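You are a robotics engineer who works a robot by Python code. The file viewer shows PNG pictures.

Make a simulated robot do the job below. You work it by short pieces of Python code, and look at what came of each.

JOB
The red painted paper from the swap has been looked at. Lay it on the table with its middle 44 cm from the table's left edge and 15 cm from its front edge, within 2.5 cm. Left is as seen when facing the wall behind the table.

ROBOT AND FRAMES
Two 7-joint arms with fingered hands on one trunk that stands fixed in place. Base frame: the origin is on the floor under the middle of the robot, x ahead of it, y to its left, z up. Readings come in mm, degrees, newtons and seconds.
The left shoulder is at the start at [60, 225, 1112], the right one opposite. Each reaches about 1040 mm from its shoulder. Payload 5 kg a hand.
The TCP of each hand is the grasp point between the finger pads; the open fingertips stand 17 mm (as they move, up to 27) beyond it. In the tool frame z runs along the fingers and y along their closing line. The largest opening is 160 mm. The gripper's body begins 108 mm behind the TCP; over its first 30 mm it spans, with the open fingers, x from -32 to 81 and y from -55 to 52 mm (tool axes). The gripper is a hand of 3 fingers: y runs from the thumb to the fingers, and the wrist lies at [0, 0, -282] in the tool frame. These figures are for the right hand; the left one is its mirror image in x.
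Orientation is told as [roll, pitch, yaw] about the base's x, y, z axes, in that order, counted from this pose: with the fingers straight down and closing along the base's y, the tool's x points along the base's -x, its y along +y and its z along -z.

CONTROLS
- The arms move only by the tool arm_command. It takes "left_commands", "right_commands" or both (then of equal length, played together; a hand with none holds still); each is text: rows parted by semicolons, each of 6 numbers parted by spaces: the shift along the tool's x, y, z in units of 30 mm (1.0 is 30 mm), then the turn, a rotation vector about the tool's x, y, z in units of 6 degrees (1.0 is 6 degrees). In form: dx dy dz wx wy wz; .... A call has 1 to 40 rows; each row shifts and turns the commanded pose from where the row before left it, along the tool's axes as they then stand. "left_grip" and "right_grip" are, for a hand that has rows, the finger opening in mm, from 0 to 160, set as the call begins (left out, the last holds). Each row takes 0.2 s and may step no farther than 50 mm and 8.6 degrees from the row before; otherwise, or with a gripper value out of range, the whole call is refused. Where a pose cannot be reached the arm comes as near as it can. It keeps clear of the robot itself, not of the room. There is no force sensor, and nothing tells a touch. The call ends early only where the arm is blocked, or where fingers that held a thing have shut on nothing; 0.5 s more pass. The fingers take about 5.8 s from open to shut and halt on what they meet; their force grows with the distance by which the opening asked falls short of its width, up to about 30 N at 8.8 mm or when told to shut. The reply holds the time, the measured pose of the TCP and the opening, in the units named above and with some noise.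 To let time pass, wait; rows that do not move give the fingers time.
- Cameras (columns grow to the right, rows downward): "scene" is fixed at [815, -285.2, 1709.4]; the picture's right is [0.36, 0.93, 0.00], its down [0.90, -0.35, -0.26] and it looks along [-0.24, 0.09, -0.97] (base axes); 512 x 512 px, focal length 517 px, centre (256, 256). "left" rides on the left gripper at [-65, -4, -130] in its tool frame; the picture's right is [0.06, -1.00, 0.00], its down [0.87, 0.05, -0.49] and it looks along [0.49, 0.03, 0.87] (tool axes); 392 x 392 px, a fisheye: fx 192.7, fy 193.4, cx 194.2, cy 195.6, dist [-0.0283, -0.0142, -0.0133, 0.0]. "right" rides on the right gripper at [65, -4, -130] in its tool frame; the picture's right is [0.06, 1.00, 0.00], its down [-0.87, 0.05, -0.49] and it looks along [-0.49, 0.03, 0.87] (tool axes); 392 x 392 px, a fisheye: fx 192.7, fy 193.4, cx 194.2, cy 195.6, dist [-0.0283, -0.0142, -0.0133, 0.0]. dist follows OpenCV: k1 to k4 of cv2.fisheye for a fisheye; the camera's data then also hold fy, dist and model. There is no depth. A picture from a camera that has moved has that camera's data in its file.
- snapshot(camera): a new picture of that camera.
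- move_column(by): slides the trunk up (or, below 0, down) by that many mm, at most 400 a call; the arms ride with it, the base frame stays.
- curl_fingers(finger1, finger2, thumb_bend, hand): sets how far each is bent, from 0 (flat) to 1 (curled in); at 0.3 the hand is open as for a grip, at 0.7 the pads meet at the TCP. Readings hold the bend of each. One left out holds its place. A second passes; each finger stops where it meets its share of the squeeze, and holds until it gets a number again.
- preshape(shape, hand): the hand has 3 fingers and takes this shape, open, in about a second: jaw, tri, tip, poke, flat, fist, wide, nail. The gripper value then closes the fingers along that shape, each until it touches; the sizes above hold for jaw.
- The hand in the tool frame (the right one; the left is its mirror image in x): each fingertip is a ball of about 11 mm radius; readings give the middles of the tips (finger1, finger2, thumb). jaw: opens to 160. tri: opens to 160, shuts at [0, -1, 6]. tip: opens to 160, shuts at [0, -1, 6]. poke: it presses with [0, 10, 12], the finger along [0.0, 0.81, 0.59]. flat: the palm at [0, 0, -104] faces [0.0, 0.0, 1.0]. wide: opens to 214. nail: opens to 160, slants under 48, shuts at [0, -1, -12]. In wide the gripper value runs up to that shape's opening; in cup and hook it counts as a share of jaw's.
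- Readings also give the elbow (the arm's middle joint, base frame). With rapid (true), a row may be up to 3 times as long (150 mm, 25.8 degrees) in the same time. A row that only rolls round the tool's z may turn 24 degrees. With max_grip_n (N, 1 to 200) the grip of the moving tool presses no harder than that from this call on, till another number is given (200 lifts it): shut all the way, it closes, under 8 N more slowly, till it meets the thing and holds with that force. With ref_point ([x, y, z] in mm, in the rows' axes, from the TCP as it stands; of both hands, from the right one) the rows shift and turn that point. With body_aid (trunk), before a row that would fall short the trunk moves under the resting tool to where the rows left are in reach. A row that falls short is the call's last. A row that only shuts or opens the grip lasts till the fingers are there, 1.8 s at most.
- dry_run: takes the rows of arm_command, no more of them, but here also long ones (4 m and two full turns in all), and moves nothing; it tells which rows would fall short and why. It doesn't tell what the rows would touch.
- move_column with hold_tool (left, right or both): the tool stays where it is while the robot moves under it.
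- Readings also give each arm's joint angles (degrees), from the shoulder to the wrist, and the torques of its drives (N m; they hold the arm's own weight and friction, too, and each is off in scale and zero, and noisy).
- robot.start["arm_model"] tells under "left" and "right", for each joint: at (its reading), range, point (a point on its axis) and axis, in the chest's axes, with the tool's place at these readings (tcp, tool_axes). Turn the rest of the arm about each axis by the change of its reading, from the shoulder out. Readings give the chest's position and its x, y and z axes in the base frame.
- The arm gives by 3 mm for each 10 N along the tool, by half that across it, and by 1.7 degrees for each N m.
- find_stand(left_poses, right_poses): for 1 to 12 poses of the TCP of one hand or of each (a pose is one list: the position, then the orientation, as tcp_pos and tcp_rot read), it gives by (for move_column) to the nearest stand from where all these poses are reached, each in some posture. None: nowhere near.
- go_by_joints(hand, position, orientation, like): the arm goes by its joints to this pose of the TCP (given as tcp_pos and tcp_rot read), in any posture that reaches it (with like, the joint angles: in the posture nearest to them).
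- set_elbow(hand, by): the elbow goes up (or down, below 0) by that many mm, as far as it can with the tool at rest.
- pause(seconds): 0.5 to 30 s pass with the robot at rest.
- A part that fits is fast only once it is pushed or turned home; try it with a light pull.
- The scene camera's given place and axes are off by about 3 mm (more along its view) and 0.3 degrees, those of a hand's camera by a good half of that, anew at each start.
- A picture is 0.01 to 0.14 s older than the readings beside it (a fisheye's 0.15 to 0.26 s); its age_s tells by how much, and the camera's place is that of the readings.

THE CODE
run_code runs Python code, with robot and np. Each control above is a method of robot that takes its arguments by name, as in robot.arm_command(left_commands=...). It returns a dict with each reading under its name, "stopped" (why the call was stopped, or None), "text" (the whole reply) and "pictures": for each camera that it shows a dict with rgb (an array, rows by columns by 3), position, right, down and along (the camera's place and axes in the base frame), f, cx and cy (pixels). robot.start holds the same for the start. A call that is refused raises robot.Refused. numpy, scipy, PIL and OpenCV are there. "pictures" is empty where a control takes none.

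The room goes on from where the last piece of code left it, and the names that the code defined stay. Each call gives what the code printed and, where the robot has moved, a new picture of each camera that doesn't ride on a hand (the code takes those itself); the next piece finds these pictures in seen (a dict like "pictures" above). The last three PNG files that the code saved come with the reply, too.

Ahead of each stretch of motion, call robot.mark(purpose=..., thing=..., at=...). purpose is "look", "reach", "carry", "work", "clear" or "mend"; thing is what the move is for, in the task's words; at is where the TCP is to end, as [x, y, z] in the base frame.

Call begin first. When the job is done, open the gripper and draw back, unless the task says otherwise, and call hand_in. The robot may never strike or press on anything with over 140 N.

Request:
begin()

```text
The code runs in /workdir/runs/start0.
time: 0.0
left_tcp_pos: [566.7, 147.6, 976.4]
left_tcp_rot: [0.1, 0.0, 0.0]
left_width: 160.0
left_shape: jaw
left_bend: [0.3, 0.3, 0.3]
left_fingertips: [[-14.9, 90.4, 5.4], [15.2, 91.4, 6.3], [-0.8, -92.5, 4.5]]
left_joint angles: [-16.0, 30.6, -3.4, 103.0, -39.2, 62.4, 100.7]
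left_joint torques: [-7.25, -17.58, 6.23, -4.67, -0.25, -0.27, -0.28]
left_elbow: [288.2, 279.6, 1439.4]
right_tcp_pos: [533.8, -472.7, 1010.8]
right_tcp_rot: [0.0, 0.0, 0.0]
right_width: 159.9
right_shape: jaw
right_bend: [0.3, 0.3, 0.3]
right_fingertips: [[14.3, 90.1, 6.6], [-14.5, 90.0, 6.9], [-0.1, -91.9, 5.2]]
right_joint angles: [15.3, 18.9, -5.6, 96.0, -39.0, 69.9, -120.5]
right_joint torques: [-6.31, -19.1, 4.56, -9.42, -0.09, 0.06, -0.07]
right_elbow: [217.5, -396.2, 1440.5]
trunk travel left (down, up): [-500.0, 90.0]
chest position: [-1.0, 0.1, 1111.4]
chest axes: [[1.0, -0.0002, -0.0001], [0.0002, 1.0, 0.0001], [0.0001, -0.0001, 1.0]]
at 0 s; pictures: scene
```

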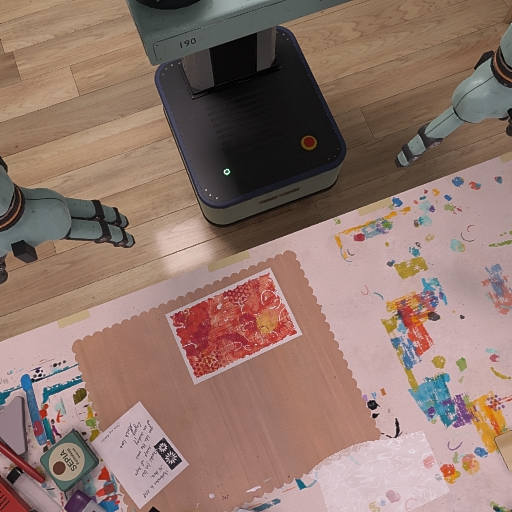

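```python
from PIL import Image
import cv2, json
print(robot.start.keys())
P={}
for c in ['scene','left','right']:
    r=robot.snapshot(camera=c)
    p=r['pictures'][c]; P[c]=p
    print(c,{k:v for k,v in p.items() if k!='rgb'})
    Image.fromarray(p['rgb']).resize((1024,1024),Image.LANCZOS).save(f'{c}0.png')
print(robot.start['arm_model'])
print(r['text'])
```

```text
dict_keys(['stopped', 'text', 'time', 'left_tcp_pos', 'left_tcp_rot', 'left_width', 'left_shape', 'left_bend', 'left_fingertips', 'left_joint angles', 'left_joint torques', 'left_elbow', 'right_tcp_pos', 'right_tcp_rot', 'right_width', 'right_shape', 'right_bend', 'right_fingertips', 'right_joint angles', 'right_joint torques', 'right_elbow', 'trunk travel left (down, up)', 'chest position', 'chest axes', 'pictures', 'arm_model'])
scene {'position': array([ 815. , -285.2, 1709.4]), 'right': array([0.3603, 0.9328, 0.    ]), 'down': array([ 0.9003, -0.3477, -0.2619]), 'along': array([-0.2443,  0.0944, -0.9651]), 'f': 516.8, 'cx': 256.0, 'cy': 256.0, 'age_s': 0.118}
left {'position': array([ 630. ,  144.8, 1108.2]), 'right': array([-6.33e-02, -9.98e-01,  1.00e-04]), 'down': array([-0.8689,  0.0552,  0.492 ]), 'along': array([-0.491 ,  0.031 , -0.8706]), 'f': 192.7, 'cx': 194.2, 'cy': 195.6, 'fy': 193.4, 'dist': array([-0.0283, -0.0142, -0.0133,  0.    ]), 'model': 'fisheye', 'age_s': 0.244}
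right {'position': array([ 468.3, -474.1, 1141.7]), 'right': array([-6.170e-02,  9.981e-01,  3.000e-04]), 'down': array([0.8685, 0.0535, 0.4927]), 'along': array([ 0.4918,  0.0306, -0.8702]), 'f': 192.7, 'cx': 194.2, 'cy': 195.6, 'fy': 193.4, 'dist': array([-0.0283, -0.0142, -0.0133,  0.    ]), 'model': 'fisheye', 'age_s': 0.25}
{'left': {'at': [-16.04, 30.6, -3.41, 102.99, -39.24, 62.41, 100.72], 'range': [[-129.0, 129.0], [-84.0, 118.0], [-147.0, 147.0], [2.0, 147.0], [-164.0, 164.0], [-164.0, 164.0], [-172.0, 172.0]], 'point': [[59.9, 166.3, -160.4], [59.9, 224.9, 0.1], [118.8, 244.6, 103.3], [289.1, 277.1, 328.1], [395.4, 238.2, 289.4], [566.2, 149.0, 145.9], [566.2, 149.0, 75.9]], 'axis': [[-0.0001, 0.343, 0.9394], [0.2763, 0.9028, -0.3296], [-0.4891, -0.1631, -0.8569], [0.2266, 0.9249, -0.3054], [-0.7108, 0.3714, 0.5974], [0.1612, 0.8508, 0.5001], [-0.0001, 0.0001, 1.0]], 'slides': [False, False, False, False, False, False, False], 'tcp': [566.2, 149.0, -135.9], 'tool_axes': [[-1.0, 0.0002, -0.0001], [0.0002, 1.0, -0.0001], [0.0001, -0.0001, -1.0]]}, 'right': {'at': [15.34, 18.89, -5.58, 96.03, -39.02, 69.86, -120.48], 'range': [[-129.0, 129.0], [-84.0, 118.0], [-147.0, 147.0], [2.0, 147.0], [-164.0, 164.0], [-164.0, 164.0], [-172.0, 172.0]], 'point': [[59.9, -166.2, -160.3], [59.9, -224.7, 0.1], [97.5, -273.5, 103.7], [219.6, -395.6, 329.0], [330.8, -431.1, 303.1], [533.8, -471.4, 181.0], [533.8, -471.4, 111.0]], 'axis': [[0.0001, 0.3428, -0.9394], [0.2645, 0.9059, 0.3307], [0.3121, -0.4048, 0.8595], [0.3519, 0.8896, 0.2912], [0.8448, -0.1679, -0.5081], [0.4396, 0.7461, -0.5001], [0.0002, 0.0, -1.0]], 'slides': [False, False, False, False, False, False, False], 'tcp': [533.8, -471.4, -100.8], 'tool_axes': [[-1.0, 0.0002, -0.0002], [0.0002, 1.0, 0.0], [0.0002, 0.0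, -1.0]]}}
taken
at 0 s; pictures: scene0.png, left0.png, right0.png
```

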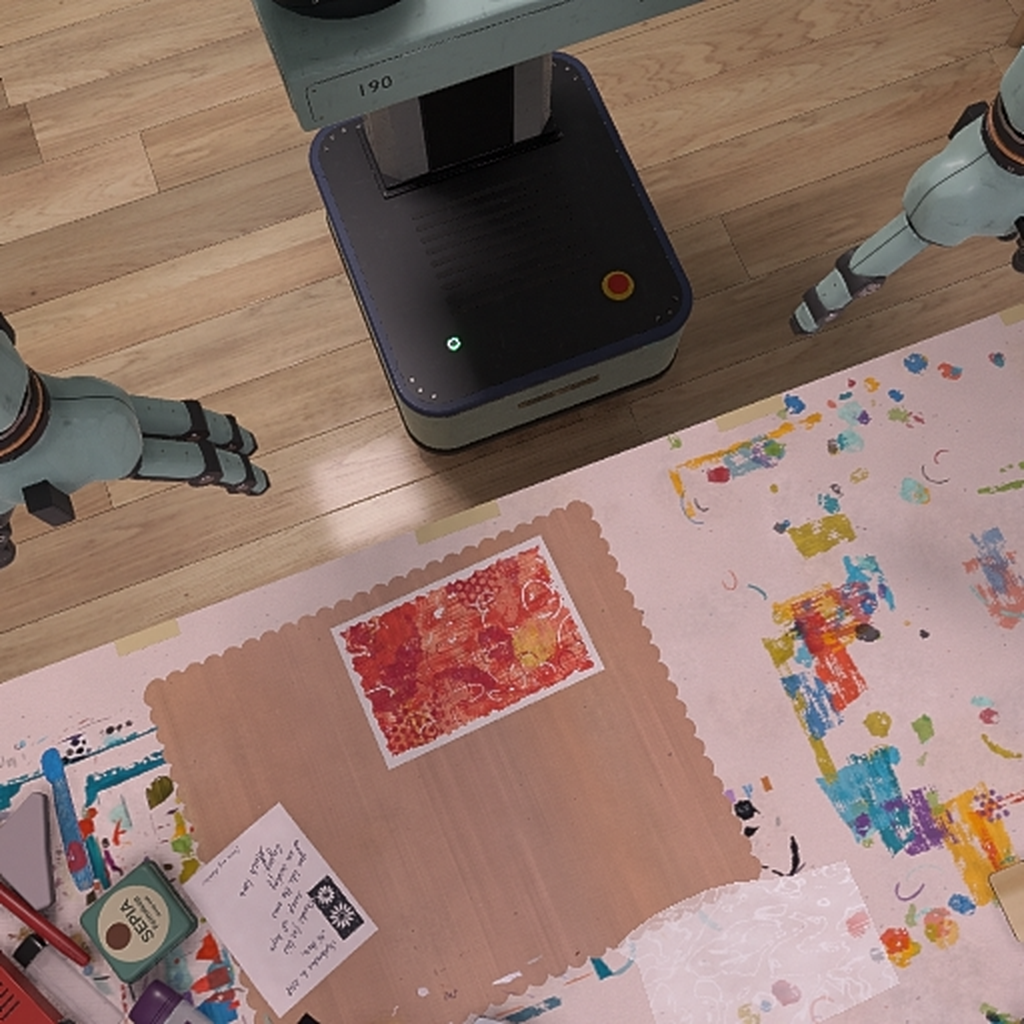

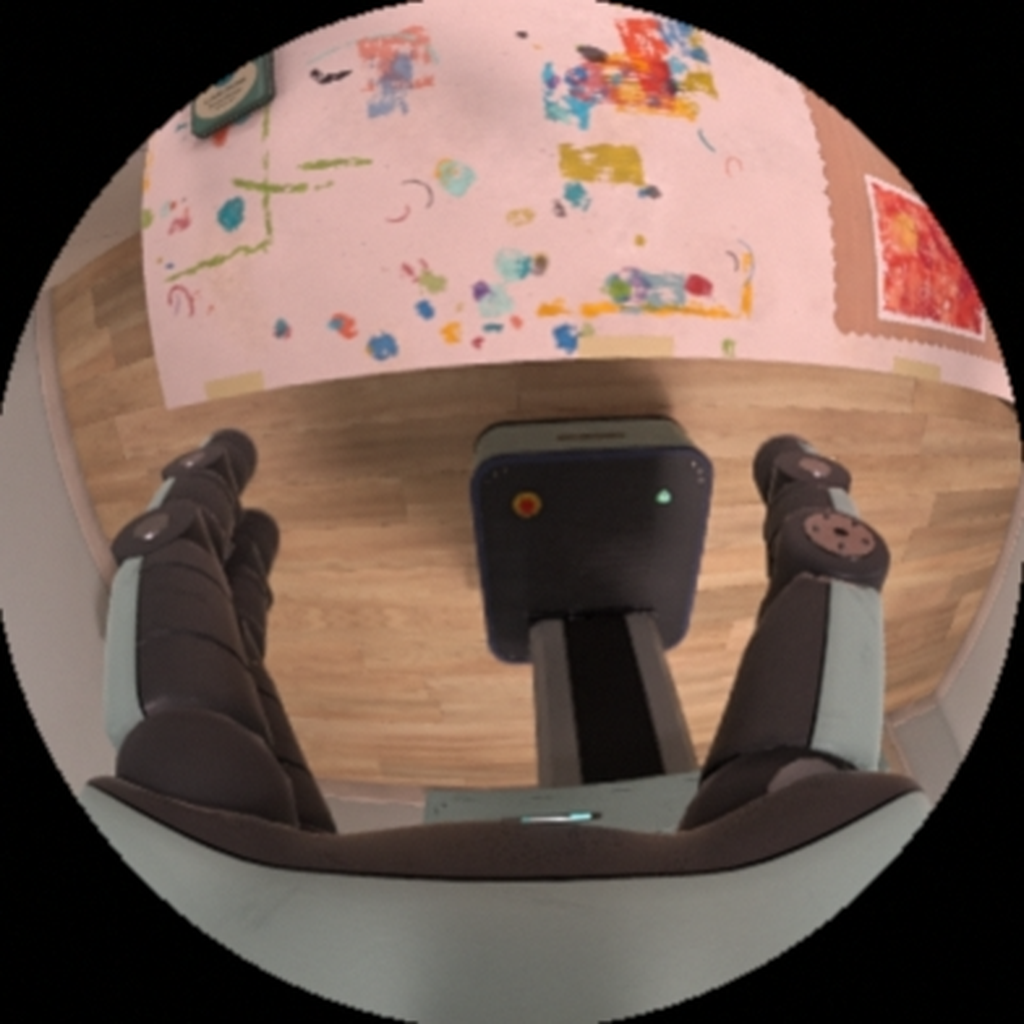

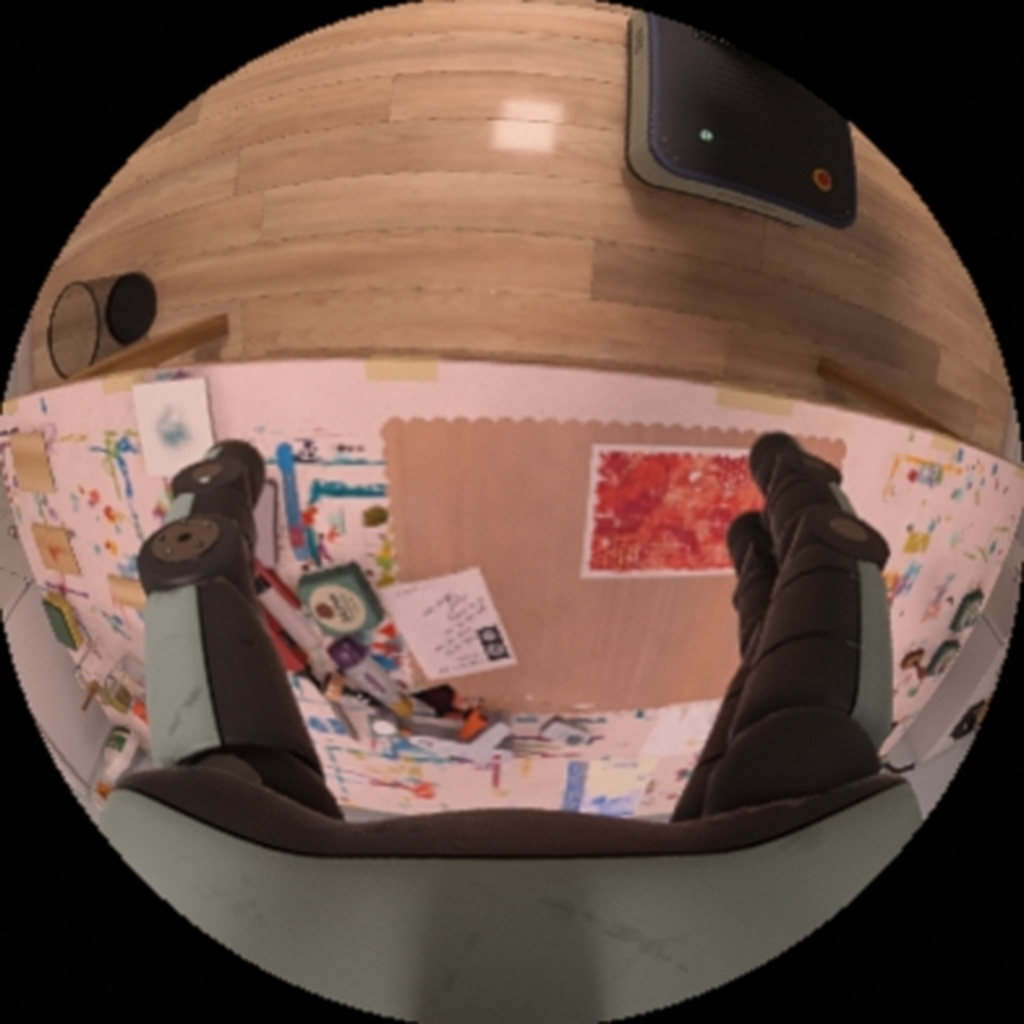

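```python
def ray(p,u,v):
    x=(u-p['cx'])/p['f']; y=(v-p['cy'])/p.get('fy',p['f'])
    if p.get('model')=='fisheye':
        td=np.hypot(x,y); k=p['dist']; t=td
        for i in range(30):
            t=t-(t*(1+k[0]*t**2+k[1]*t**4+k[2]*t**6+k[3]*t**8)-td)/(1+3*k[0]*t**2+5*k[1]*t**4+7*k[2]*t**6+9*k[3]*t**8)
        d=np.array([np.sin(t)*x/max(td,1e-9),np.sin(t)*y/max(td,1e-9),np.cos(t)])
    else:
        d=np.array([x,y,1.]); d/=np.linalg.norm(d)
    return d[0]*p['right']+d[1]*p['down']+d[2]*p['along']
def proj(p,X):
    X=np.asarray(X,float)-p['position']
    x=X@p['right'];y=X@p['down'];z=X@p['along']
    if p.get('model')=='fisheye':
        r=np.hypot(x,y)+1e-12;t=np.arctan2(r,z);k=p['dist']
        td=t*(1+k[0]*t**2+k[1]*t**4+k[2]*t**6+k[3]*t**8)
        td=np.where(t>1.3,10,td)
        return np.stack([p['cx']+p['f']*td*x/r,p['cy']+p['fy']*td*y/r],-1)
    return np.stack([p['cx']+p['f']*x/z,p['cy']+p['f']*y/z],-1)
def onz(p,u,v,z):
    d=ray(p,u,v); return p['position']+d*(z-p['position'][2])/d[2]
def tri(obs):
    A=np.zeros((3,3));b=np.zeros(3)
    for p,u,v in obs:
        d=ray(p,u,v);M=np.eye(3)-np.outer(d,d);A+=M;b+=M@p['position']
    X=np.linalg.solve(A,b)
    return X,[np.round(proj(p,X)-[u,v],1) for p,u,v in obs]
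def S(u,v): return (P['scene'],(u+.5)/2-.5,(v+.5)/2-.5)
def L(u,v): return (P['left'],(u+.5)*392/1024-.5,(v+.5)*392/1024-.5)
def R_(u,v): return (P['right'],(u+.5)*392/1024-.5,(v+.5)*392/1024-.5)
for n,o in dict(c1=[S(332,629),R_(593,445)],c2=[S(389,768),R_(582,577)],c3=[S(540,535),L(879,321)],c4=[S(604,669),L(867,176)],
  blue=[S(916,363),L(383,346)],red=[S(718,474),L(698,285)],cyan=[S(915,491),L(455,177)],dk=[S(868,633),L(591,53)],note=[S(279,803),R_(477,568)],note2=[S(378,929),R_(518,663)]).items():
    print(n,tri(o))
def ortho(p,z,x0,x1,y0,y1,s=1):
    # up = +x, left = +y
    xs=np.arange(x1,x0,-1/s);ys=np.arange(y1,y0,-1/s)
    X,Y=np.meshgrid(xs,ys,indexing='ij')
    uv=proj(p,np.stack([X,Y,np.full_like(X,z)],-1)).astype(np.float32)
    return cv2.remap(np.ascontiguousarray(p['rgb']),uv[...,0],uv[...,1],cv2.INTER_CUBIC)
```

```text
c1 (array([ 618.38776193, -391.03237753,  753.00962301]), [array([-0.9,  1. ]), array([ 1.1, -0.4])])
c2 (array([ 755.49472262, -382.55978919,  752.64177839]), [array([-0.7,  0.7]), array([ 0.7, -0.2])])
c3 (array([ 601.10131042, -175.56931385,  753.71805562]), [array([-0.5, -1. ]), array([-0.1, -0.9])])
c4 (array([ 740.57866246, -167.95836921,  754.84792458]), [array([-0.9, -0.9]), array([-0.4, -0.9])])
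blue (array([573.03643236, 239.08149527, 753.52167835]), [array([-0.3, -0.3]), array([-0.2, -0.4])])
red (array([608.08989526,   8.28891457, 751.53896775]), [array([-0.1, -0.1]), array([-0. , -0.1])])
cyan (array([691.61385347, 177.81448053, 751.70749517]), [array([-0.6, -0.3]), array([-0.5, -0.4])])
dk (array([799.60132575,  75.17056309, 750.12178963]), [array([-0.4, -0.1]), array([-0.3, -0.2])])
note (array([ 748.71397983, -484.04233218,  755.14449885]), [array([-1.1,  0.7]), array([ 0.9, -0.2])])
note2 (array([ 879.41946792, -436.06241395,  752.52587146]), [array([-0.7,  0.6]), array([ 0.5, -0.1])])
at 0 s; pictures: none, as the robot has not moved
```

```python
Z=752
for c in ['scene','left','right']:
    im=ortho(P[c],Z,450,1100,-700,800,1)
    im=im.copy()
    for y in range(-700,801,100):
        cv2.line(im,(800-y,0),(800-y,8),(255,255,0),1);cv2.putText(im,str(y),(800-y-15,22),0,0.4,(0,0,255),1)
    for x in range(500,1101,100):
        cv2.line(im,(0,1100-x),(8,1100-x),(255,255,0),1);cv2.putText(im,str(x),(10,1100-x+4),0,0.4,(0,0,255),1)
    Image.fromarray(im).save(f'o_{c}.png')
for pt in [L(168,408),L(150,320),L(141,230),L(148,150),L(300,384),L(450,365),L(700,358),L(950,382),S(0,684),S(400,535),S(990,317),R_(300,360),R_(700,382),R_(1010,465),R_(50,386)]:
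    print(onz(*pt,Z))
```

```text
[552.87379137 450.7544391  752.        ]
[636.11178439 451.63501701 752.        ]
[724.40277174 453.51076507 752.        ]
[813.20842873 450.97362111 752.        ]
[551.69306567 310.35202869 752.        ]
[552.51421174 191.59374615 752.        ]
[551.81636548   5.36874825 752.        ]
[ 553.87131974 -309.94063809  752.        ]
[ 555.30703239 -689.41353308  752.        ]
[ 554.72534938 -299.69468253  752.        ]
[555.52481273 332.90875336 752.        ]
[ 555.24189681 -641.65627687  752.        ]
[ 554.99182336 -308.2632266   752.        ]
[560.51166743 295.21793699 752.        ]
[  551.19129307 -1014.53291259   752.        ]
at 0 s; pictures: o_scene.png, o_left.png, o_right.png
```

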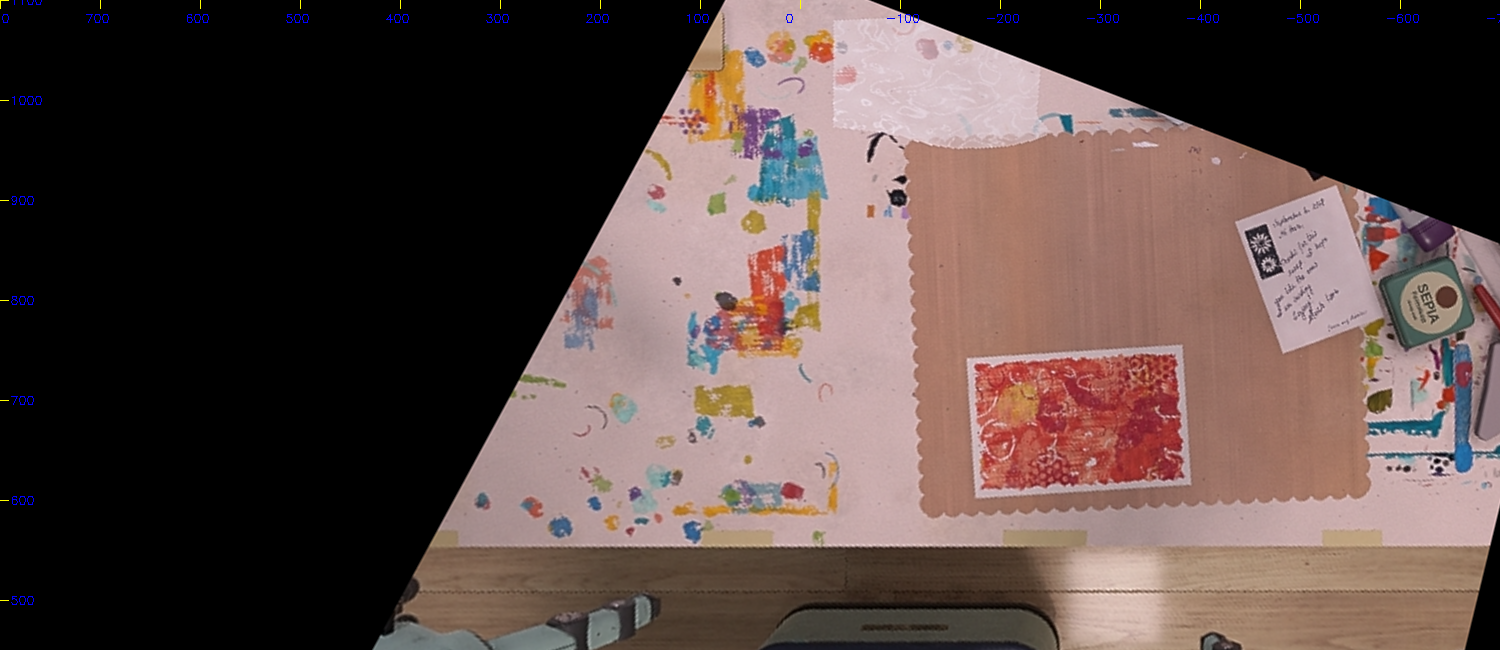

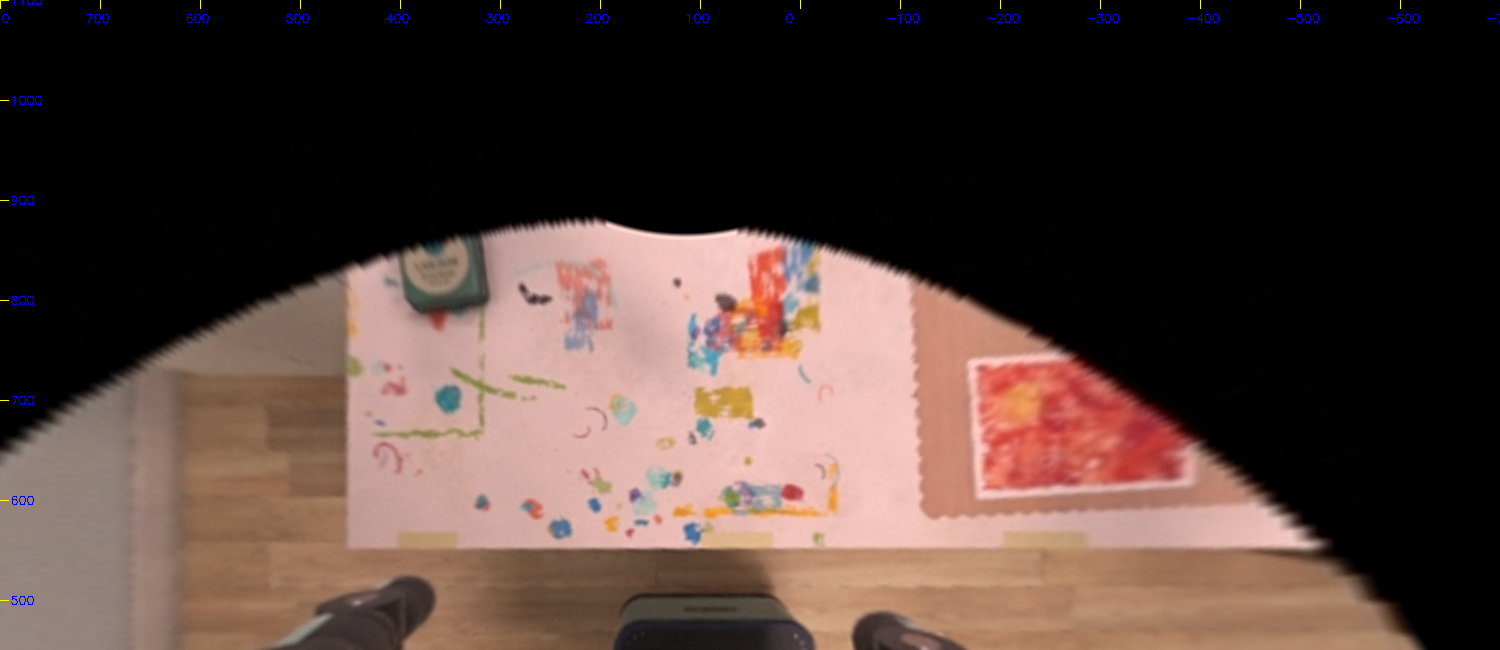

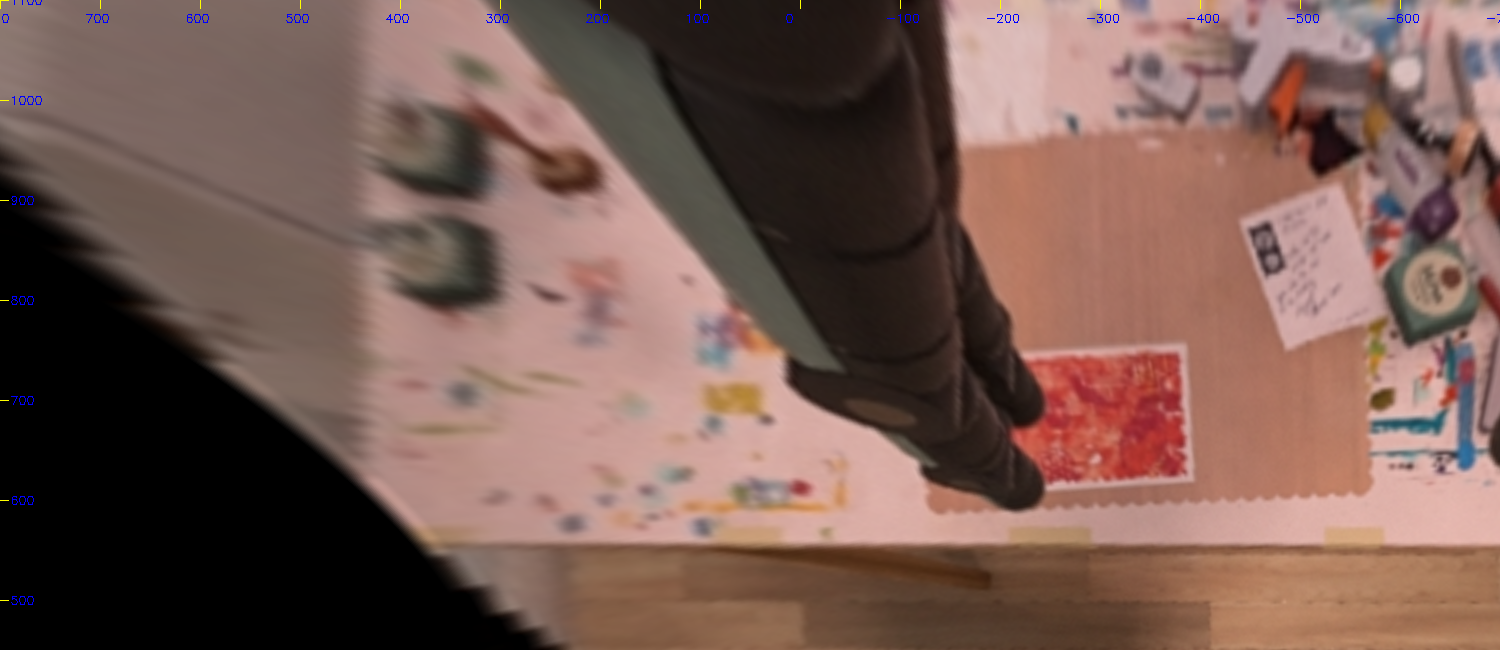

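```python
def avgshot(c,n=6):
    ps=[];
    for i in range(n):
        r=robot.snapshot(camera=c); ps.append(r['pictures'][c])
    p=dict(ps[-1]); p['rgb']=np.mean([q['rgb'] for q in ps],0).round().astype(np.uint8)
    for k in ['position','right','down','along']: p[k]=np.mean([q[k] for q in ps],0)
    p['sd']=np.std([q['position'] for q in ps],0)
    return p,r
for c in ['scene','left','right']:
    P[c],r=avgshot(c); print(c,P[c]['position'],P[c]['sd'])
print(r.keys())
Image.fromarray(P['scene']['rgb'][235:435,130:360]).resize((1150,1000),Image.BICUBIC).save('z1.png')
def persp(p,look,up,f=500,n=900):
    look=np.array(look,float);look/=np.linalg.norm(look)
    rt=np.cross(look,up);rt/=np.linalg.norm(rt);dn=np.cross(look,rt)
    u,v=np.meshgrid(np.arange(n)-n/2,np.arange(n)-n/2)
    D=u[...,None]*rt+v[...,None]*dn+f*look
    uv=proj(p,p['position']+D).astype(np.float32)
    return cv2.remap(np.ascontiguousarray(p['rgb']),uv[...,0],uv[...,1],cv2.INTER_CUBIC)
Image.fromarray(ortho(P['right'],Z,400,1700,-1700,900,0.5)).save('z2.png')
Image.fromarray(persp(P['right'],[0.5,0.8,-0.4],[0,0,1],700)).save('z3.png')
```

```text
scene [ 815.  -285.2 1709.4] [0.00000000e+00 0.00000000e+00 2.27373675e-13]
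left [ 630.   144.8 1108.2] [0.00000000e+00 2.84217094e-14 0.00000000e+00]
right [ 468.3 -474.1 1141.7] [0.00000000e+00 5.68434189e-14 0.00000000e+00]
dict_keys(['stopped', 'text', 'taken', 'pictures'])
at 0 s; pictures: z1.png, z2.png, z3.png
```

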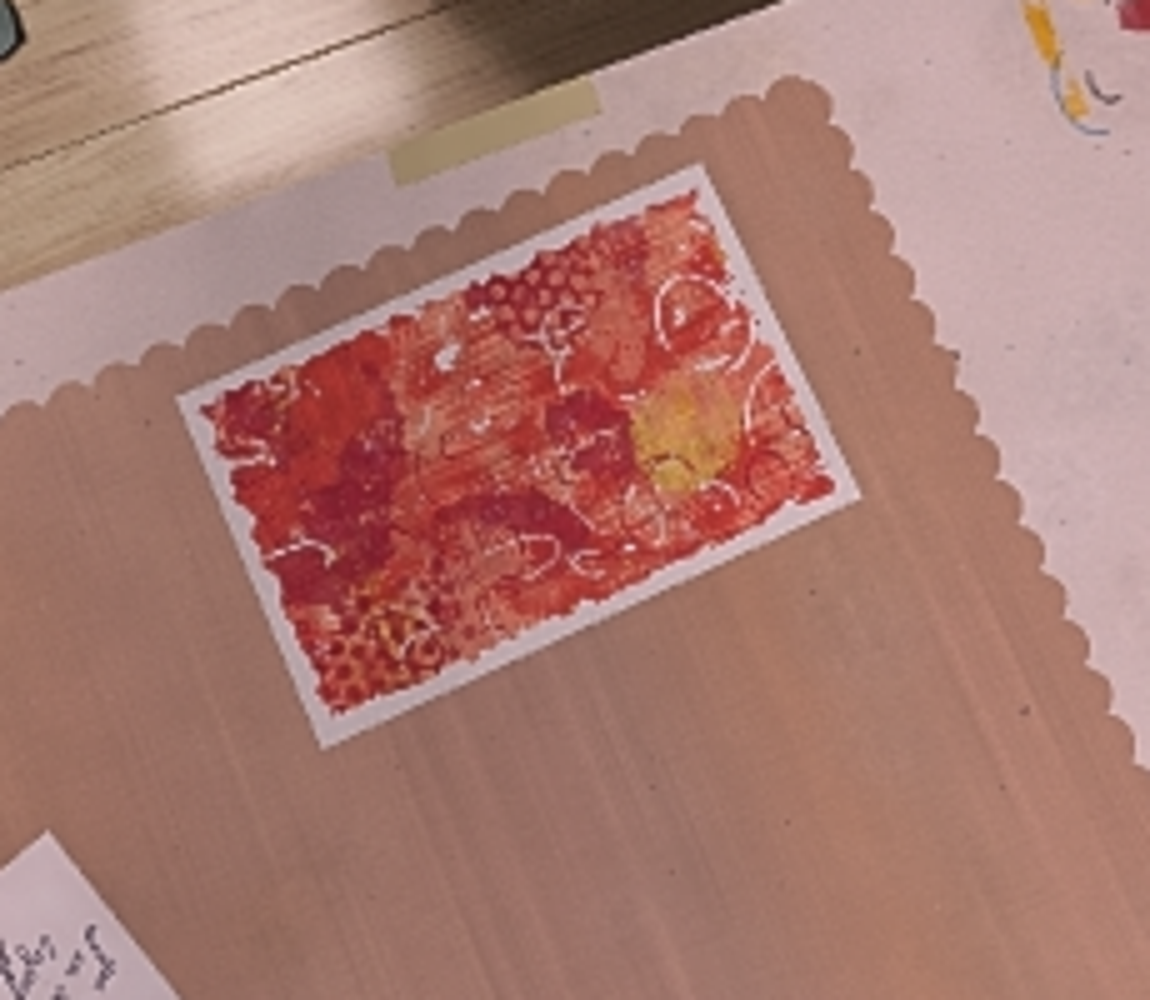

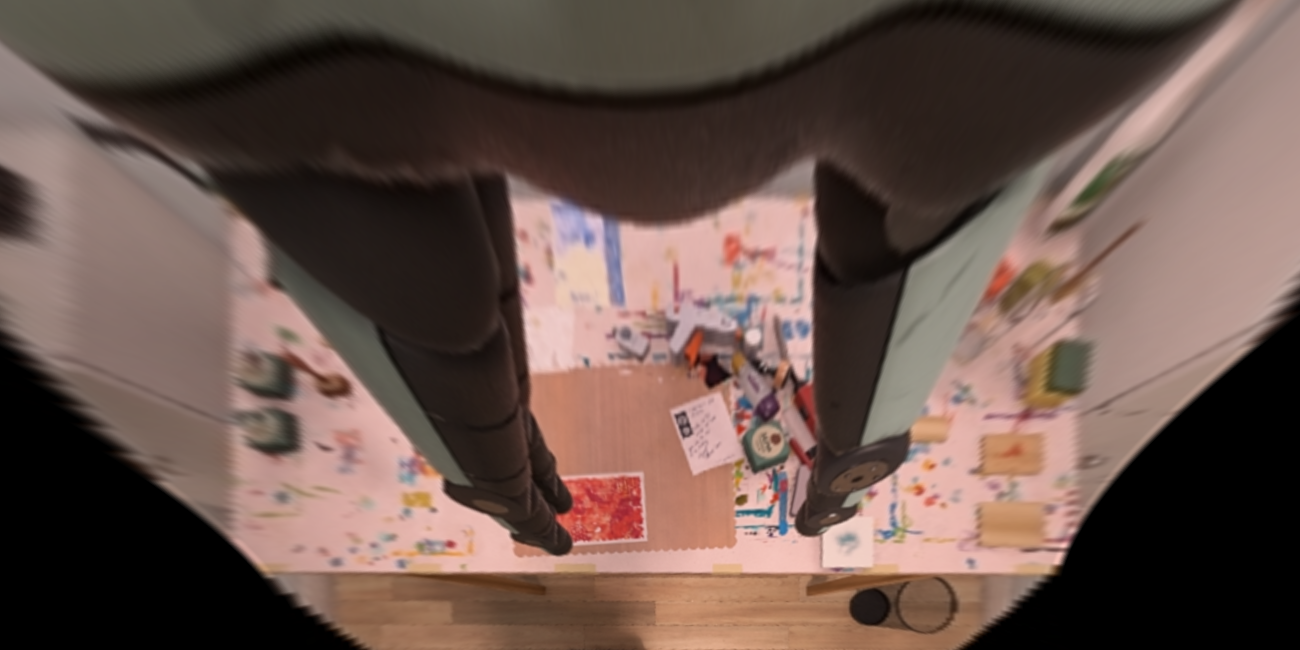

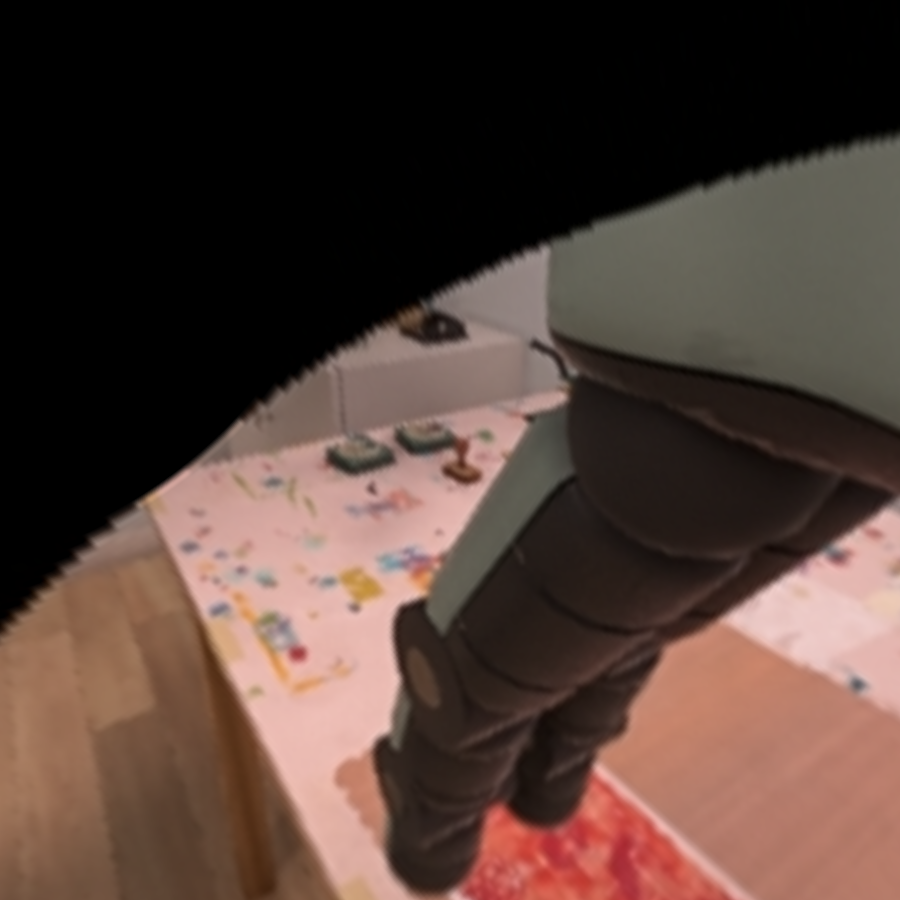

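```python
from scipy.spatial.transform import Rotation as Rot
R0=np.diag([-1.,1,-1])
def Rm(rpy): return Rot.from_euler('xyz',rpy,degrees=True).as_matrix()@R0
def rows(start,poses):
    p,R=np.array(start[0],float),Rm(start[1]);out=[]
    for q,rpy in poses:
        q=np.array(q,float);R2=Rm(rpy)
        d=R.T@(q-p)/30;w=Rot.from_matrix(R.T@R2).as_rotvec(degrees=True)/6
        out.append(' '.join(f'{v:.5f}' for v in [*d,*w]));p,R=q,R2
    return '; '.join(out)
def line(a,b,n,ease=True):
    o=[]
    for i in range(1,n+1):
        t=i/n; s=t*t*(3-2*t) if ease else t
        o.append((np.array(a[0])*(1-s)+np.array(b[0])*s,np.array(a[1])*(1-s)+np.array(b[1])*s))
    return o
cs=np.array([onz(P['scene'],130+(u+.5)/5-.5,235+(v+.5)/5-.5,752) for u,v in [(177,398),(701,163),(862,497),(322,749)]])
print(cs,cs.mean(0))
cur=([533.8,-472.7,1010.8],[0,0,0])
poses=[([679,-279,810],[0,0,3.5]),([679,-279,774],[0,0,3.5]),([687,-180,774],[0,0,2]),([695,-80,774],[0,0,1]),([703.5,11,774],[0,0,0]),([703.5,11,830],[0,0,0]),([600,-300,950],[0,0,0])]
d=robot.dry_run(right_commands=rows(cur,poses));print(d)
```

```text
[[ 616.3622593  -390.13091689  752.        ]
 [ 602.79685315 -174.96700204  752.        ]
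 [ 742.2404451  -166.12405743  752.        ]
 [ 755.66630729 -381.75498246  752.        ]] [ 679.26646621 -278.2442397   752.        ]
{'stopped': None, 'text': 'every row is in reach\nright fingertips at the last pose, as now bent (base frame): [[585.0, -209.0, 943.0], [615.0, -209.0, 943.0], [600.0, -391.0, 945.0]]', 'every row is in reach': '', 'right fingertips at the last pose, as now bent (base frame)': [[585.0, -209.0, 943.0], [615.0, -209.0, 943.0], [600.0, -391.0, 945.0]], 'pictures': {}}
at 0 s; pictures: scene
```

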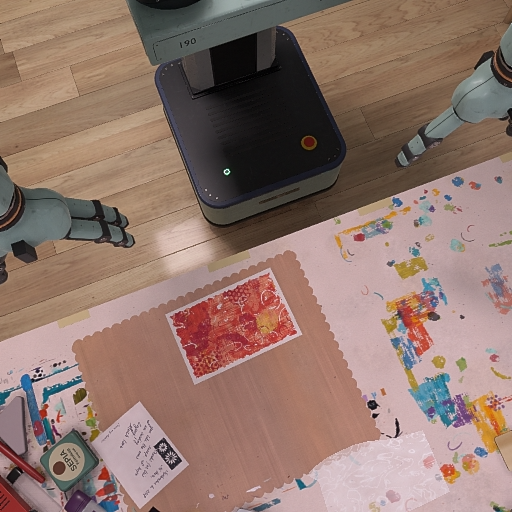

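```python
def show(r,h='right'):
    print('t',r['time'],'stopped',r['stopped'])
    for k in ['tcp_pos','tcp_rot','width','bend','fingertips','joint angles','joint torques','elbow']: print(' ',k,r[f'{h}_{k}'])
    print('  chest',r['chest position'])
LOG=[]
def go(poses,**kw):
    global cur
    r=robot.arm_command(right_commands=rows(cur,poses),**kw); cur=poses[-1]; LOG.append((cur,r)); print('cmd',cur); show(r); return r
robot.mark(purpose='reach',thing='red painted paper',at=[679,-278,777])
a=cur;b=([679,-278,795],[0,0,3.5])
poses=[]
n=14
p0=np.array(a[0]);p2=np.array(b[0],float);p1=np.array([670,-290,930.])
for i in range(1,n+1):
    t=i/n;s=t*t*(3-2*t)
    poses.append(((1-s)**2*p0+2*s*(1-s)*p1+s*s*p2,[0,0,3.5*s]))
r=go(poses,right_grip=110)
print(r['pictures'].keys())
H1,_=avgshot('right',3)
Image.fromarray(H1['rgb']).resize((1024,1024),Image.LANCZOS).save('h1.png')
```

```text
cmd (array([ 679., -278.,  795.]), [0, 0, 3.5])
t 3.3 stopped None
  tcp_pos [681.1, -278.0, 793.9]
  tcp_rot [0.0, 0.0, 3.6]
  width 109.4
  bend [0.43, 0.43, 0.43]
  fingertips [[15.5, 65.1, 6.2], [-15.0, 64.3, 6.4], [-0.1, -67.1, 4.7]]
  joint angles [4.2, 53.6, -2.4, 81.5, -39.7, 53.6, -95.3]
  joint torques [-9.79, -26.46, 4.56, -7.7, -0.06, -0.03, -0.04]
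  elbow [405.7, -322.1, 1293.8]
  chest [-0.8, 0.1, 1111.4]
dict_keys([])
at 3 s; pictures: scene, h1.png
```

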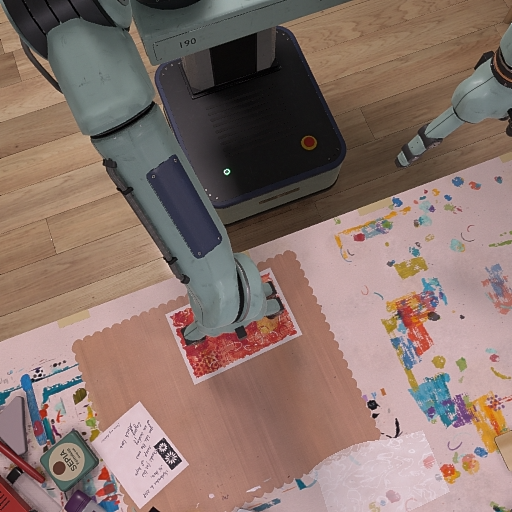

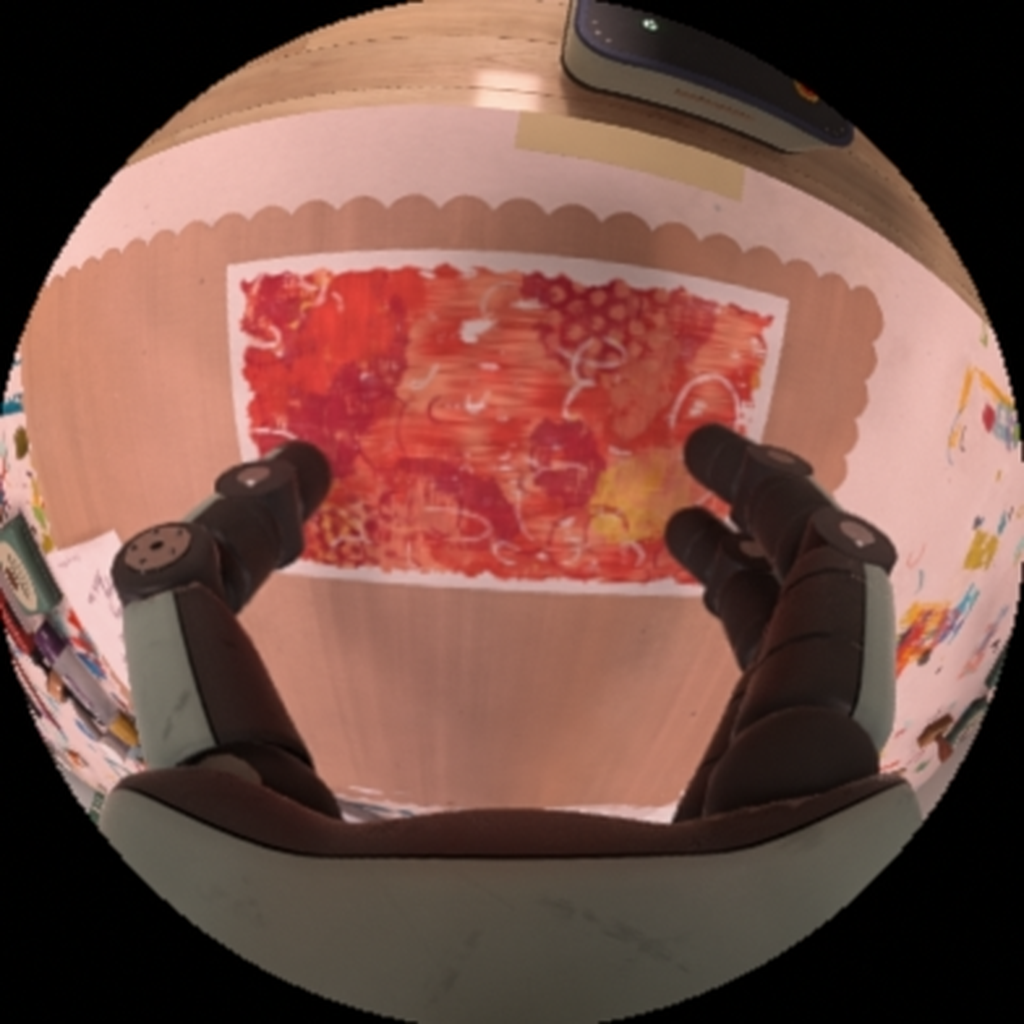

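```python
def Hh(p,u,v): return (p,(u+.5)*392/1024-.5,(v+.5)*392/1024-.5)
print(H1['position'])
for z in [748,750,752,754]:
    a=onz(*Hh(H1,227,266),z);b=onz(*Hh(H1,789,299),z)
    a2=onz(P['scene'],130+(177.5)/5-.5,235+(398.5)/5-.5,z);b2=onz(P['scene'],130+(701.5)/5-.5,235+(163.5)/5-.5,z)
    print(z,a,b,np.linalg.norm(a-b),np.linalg.norm(a2-b2), onz(*Hh(H1,450,104),z))
# ECC scale fit between ortho views
A=ortho(P['scene'],752,560,680,-440,-110,2);B=ortho(H1,752,560,680,-440,-110,2)
ga=cv2.GaussianBlur(A[...,1].astype(np.float32),(0,0),2);gb=cv2.GaussianBlur(B[...,1].astype(np.float32),(0,0),2)
m=np.ones_like(ga,np.uint8);m[:40]=0
W=np.eye(2,3,dtype=np.float32)
cc,W=cv2.findTransformECC(ga,gb,W,cv2.MOTION_AFFINE,(3,200,1e-7),m,1);print(cc,W)
s=W[0,0];hs=1709.4-752;hh=H1['position'][2]-752
print('z est',752+(s-1)/(1/hh-1/hs))
Image.fromarray(np.vstack([A,B])).save('cmp.png')
```

```text
[ 615.3 -285.2  924.1]
748 [ 620.90309737 -392.21395987  748.        ] [ 607.11538346 -177.40010701  748.        ] 215.25587665721287 216.4918546004024 [ 558.79615492 -312.24541333  748.        ]
750 [ 620.83946196 -390.9985827   750.        ] [ 607.20833765 -178.62441017  750.        ] 212.81117618410434 216.04148668985445 [ 559.43787945 -311.93825361  750.        ]
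752 [ 620.77582656 -389.78320553  752.        ] [ 607.30129184 -179.84871332  752.        ] 210.36647571099567 215.5911187793065 [ 560.07960399 -311.63109389  752.        ]
754 [ 620.71219115 -388.56782836  754.        ] [ 607.39424603 -181.07301648  754.        ] 207.92177523788712 215.14075086875854 [ 560.72132852 -311.32393417  754.        ]
0.8807259697050138 [[ 9.72561955e-01 -1.18417675e-02  1.46724901e+01]
 [-2.46888096e-03  9.78766799e-01 -5.63351631e+00]]
z est 746.2430580152367
at 3 s; pictures: cmp.png
```

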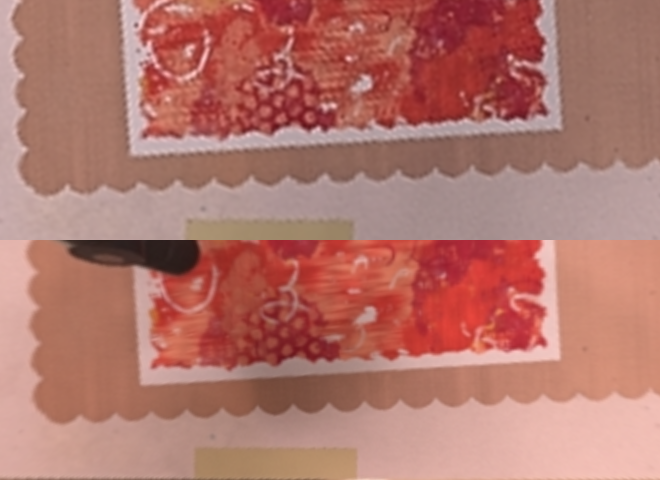

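```python
def overlay(p,r,fn,sc=8):
    Rr=Rm(r['right_tcp_rot']);T=np.array(r['right_tcp_pos'])
    im=cv2.resize(p['rgb'],None,fx=sc,fy=sc,interpolation=cv2.INTER_CUBIC)
    im=(255*(im/255.)**0.6).astype(np.uint8)
    for t in r['right_fingertips']:
        c=T+Rr@np.array(t);d=c-p['position'];D=np.linalg.norm(d);d/=D
        e1=np.cross(d,[1,0,0]);e1/=np.linalg.norm(e1);e2=np.cross(d,e1)
        for a in np.linspace(0,2*np.pi,40):
            uv=proj(p,c+11*(np.cos(a)*e1+np.sin(a)*e2));uv=(uv+.5)*sc-.5
            cv2.circle(im,(int(round(uv[0])),int(round(uv[1]))),2,(0,255,0),-1)
    Image.fromarray(np.hstack([im[150*sc:230*sc,60*sc:140*sc],im[150*sc:230*sc,245*sc:325*sc]])).save(fn)
overlay(H1,r,'ov1.png');overlay(P['right'],robot.start,'ov0.png')
```

```text
at 3 s; pictures: ov1.png, ov0.png
```

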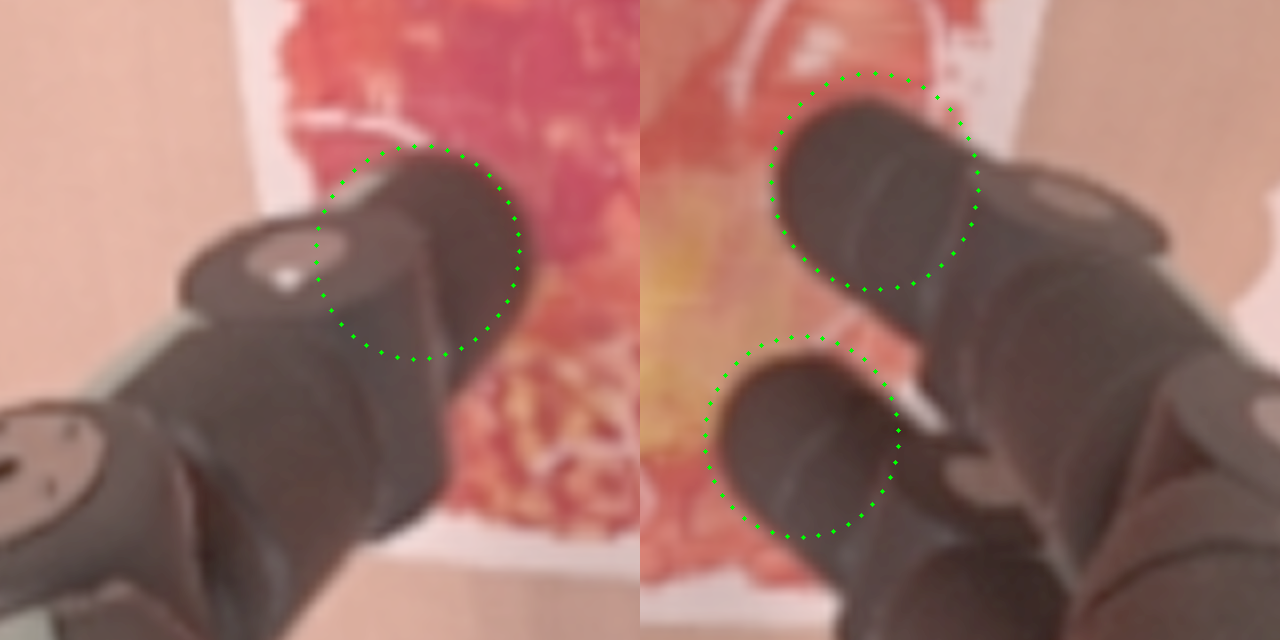

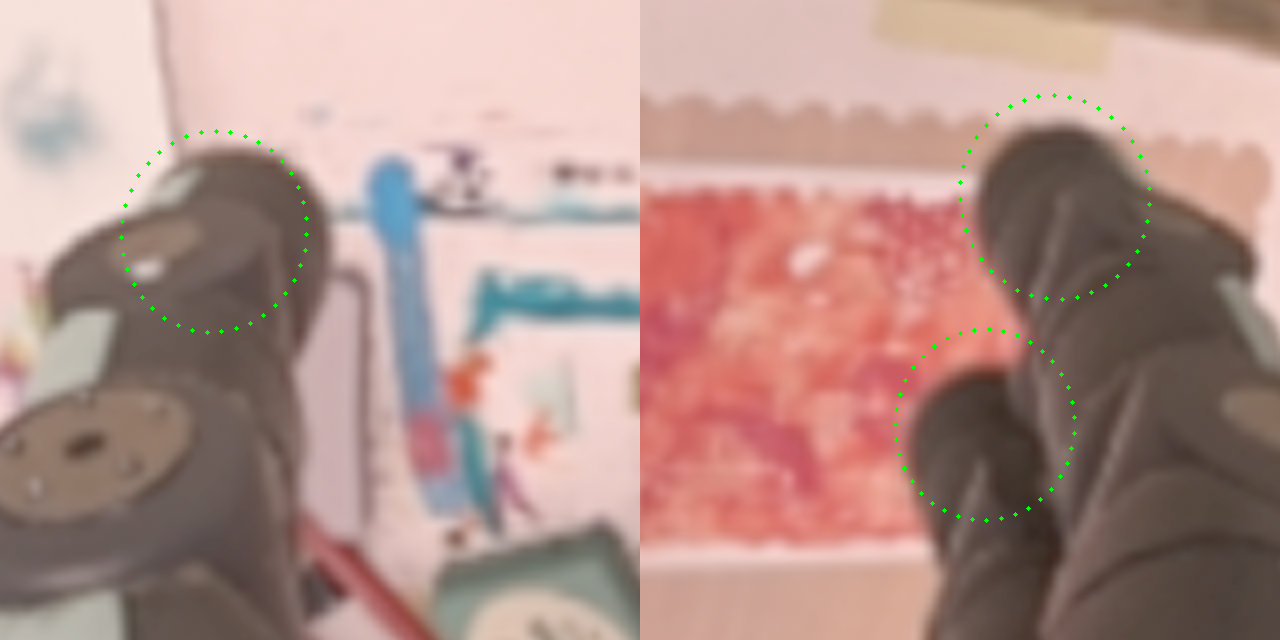

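```python
AM=robot.start['arm_model']['right']
def fk(r):
    q=np.array(r['right_joint angles'])-AM['at'];Rc=np.eye(3);t=np.zeros(3);ax=[];pt=[]
    for i in range(7):
        a=np.array(AM['axis'][i]);p=np.array(AM['point'][i])
        ax.append(Rc@a);pt.append(Rc@p+t)
        Ri=Rot.from_rotvec(a*np.radians(q[i])).as_matrix()
        t=t+Rc@(p-Ri@p);Rc=Rc@Ri
    T=Rc@np.array(AM['tcp'])+t
    J=np.array([np.cross(a,T-p)/1000 for a,p in zip(ax,pt)])
    return T+r['chest position'],J
print(fk(r)[0],fk(r)[1].round(2))
r=go(line(cur,([679,-278,768],[0,0,3.5]),5))
print(fk(r)[0])
H2,_=avgshot('right',1)
Image.fromarray(H2['rgb']).resize((1024,1024),Image.LANCZOS).save('h2.png')
def height(p,ref=None,z=750):
    # height of the plane under the camera, by scale against the hover picture
    A=ortho(H1,z,565,665,-420,-130,2);B=ortho(p,z,565,665,-420,-130,2)
    ga=cv2.GaussianBlur(A[...,1].astype(np.float32),(0,0),1.5);gb=cv2.GaussianBlur(B[...,1].astype(np.float32),(0,0),1.5)
    cc,W=cv2.findTransformECC(ga,gb,np.eye(2,3,dtype=np.float32),cv2.MOTION_AFFINE,(3,200,1e-7),None,1)
    return cc,W,p['position']
print(height(H2))
```

```text
[ 678.80995712 -277.16048065  794.0907917 ] [[-0.16 -0.58 -0.21]
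 [-0.28  0.24 -0.58]
 [ 0.11  0.59  0.12]
 [-0.49  0.13 -0.26]
 [-0.04  0.2   0.  ]
 [-0.24  0.01  0.  ]
 [-0.    0.    0.  ]]
cmd (array([ 679., -278.,  768.]), array([0. , 0. , 3.5]))
t 4.7 stopped None
  tcp_pos [679.3, -276.6, 768.8]
  tcp_rot [0.1, -0.1, 3.6]
  width 109.5
  bend [0.42, 0.42, 0.43]
  fingertips [[15.1, 66.4, 5.3], [-15.3, 66.3, 5.9], [-0.1, -67.1, 4.7]]
  joint angles [4.9, 55.9, -2.5, 81.2, -39.5, 51.0, -94.1]
  joint torques [-9.5, -24.76, 4.61, -7.05, -0.08, -0.07, -0.09]
  elbow [410.9, -319.8, 1282.0]
  chest [-1.2, 0.2, 1111.5]
[ 678.05367638 -275.90286626  769.23199854]
(0.9872959272943216, array([[ 9.9809152e-01,  2.5909357e-03,  5.9389120e-01],
       [-7.4759248e-04,  9.8255777e-01,  2.5682824e+00]], dtype=float32), array([ 614.4, -285. ,  899. ]))
at 5 s; pictures: scene, h2.png
```

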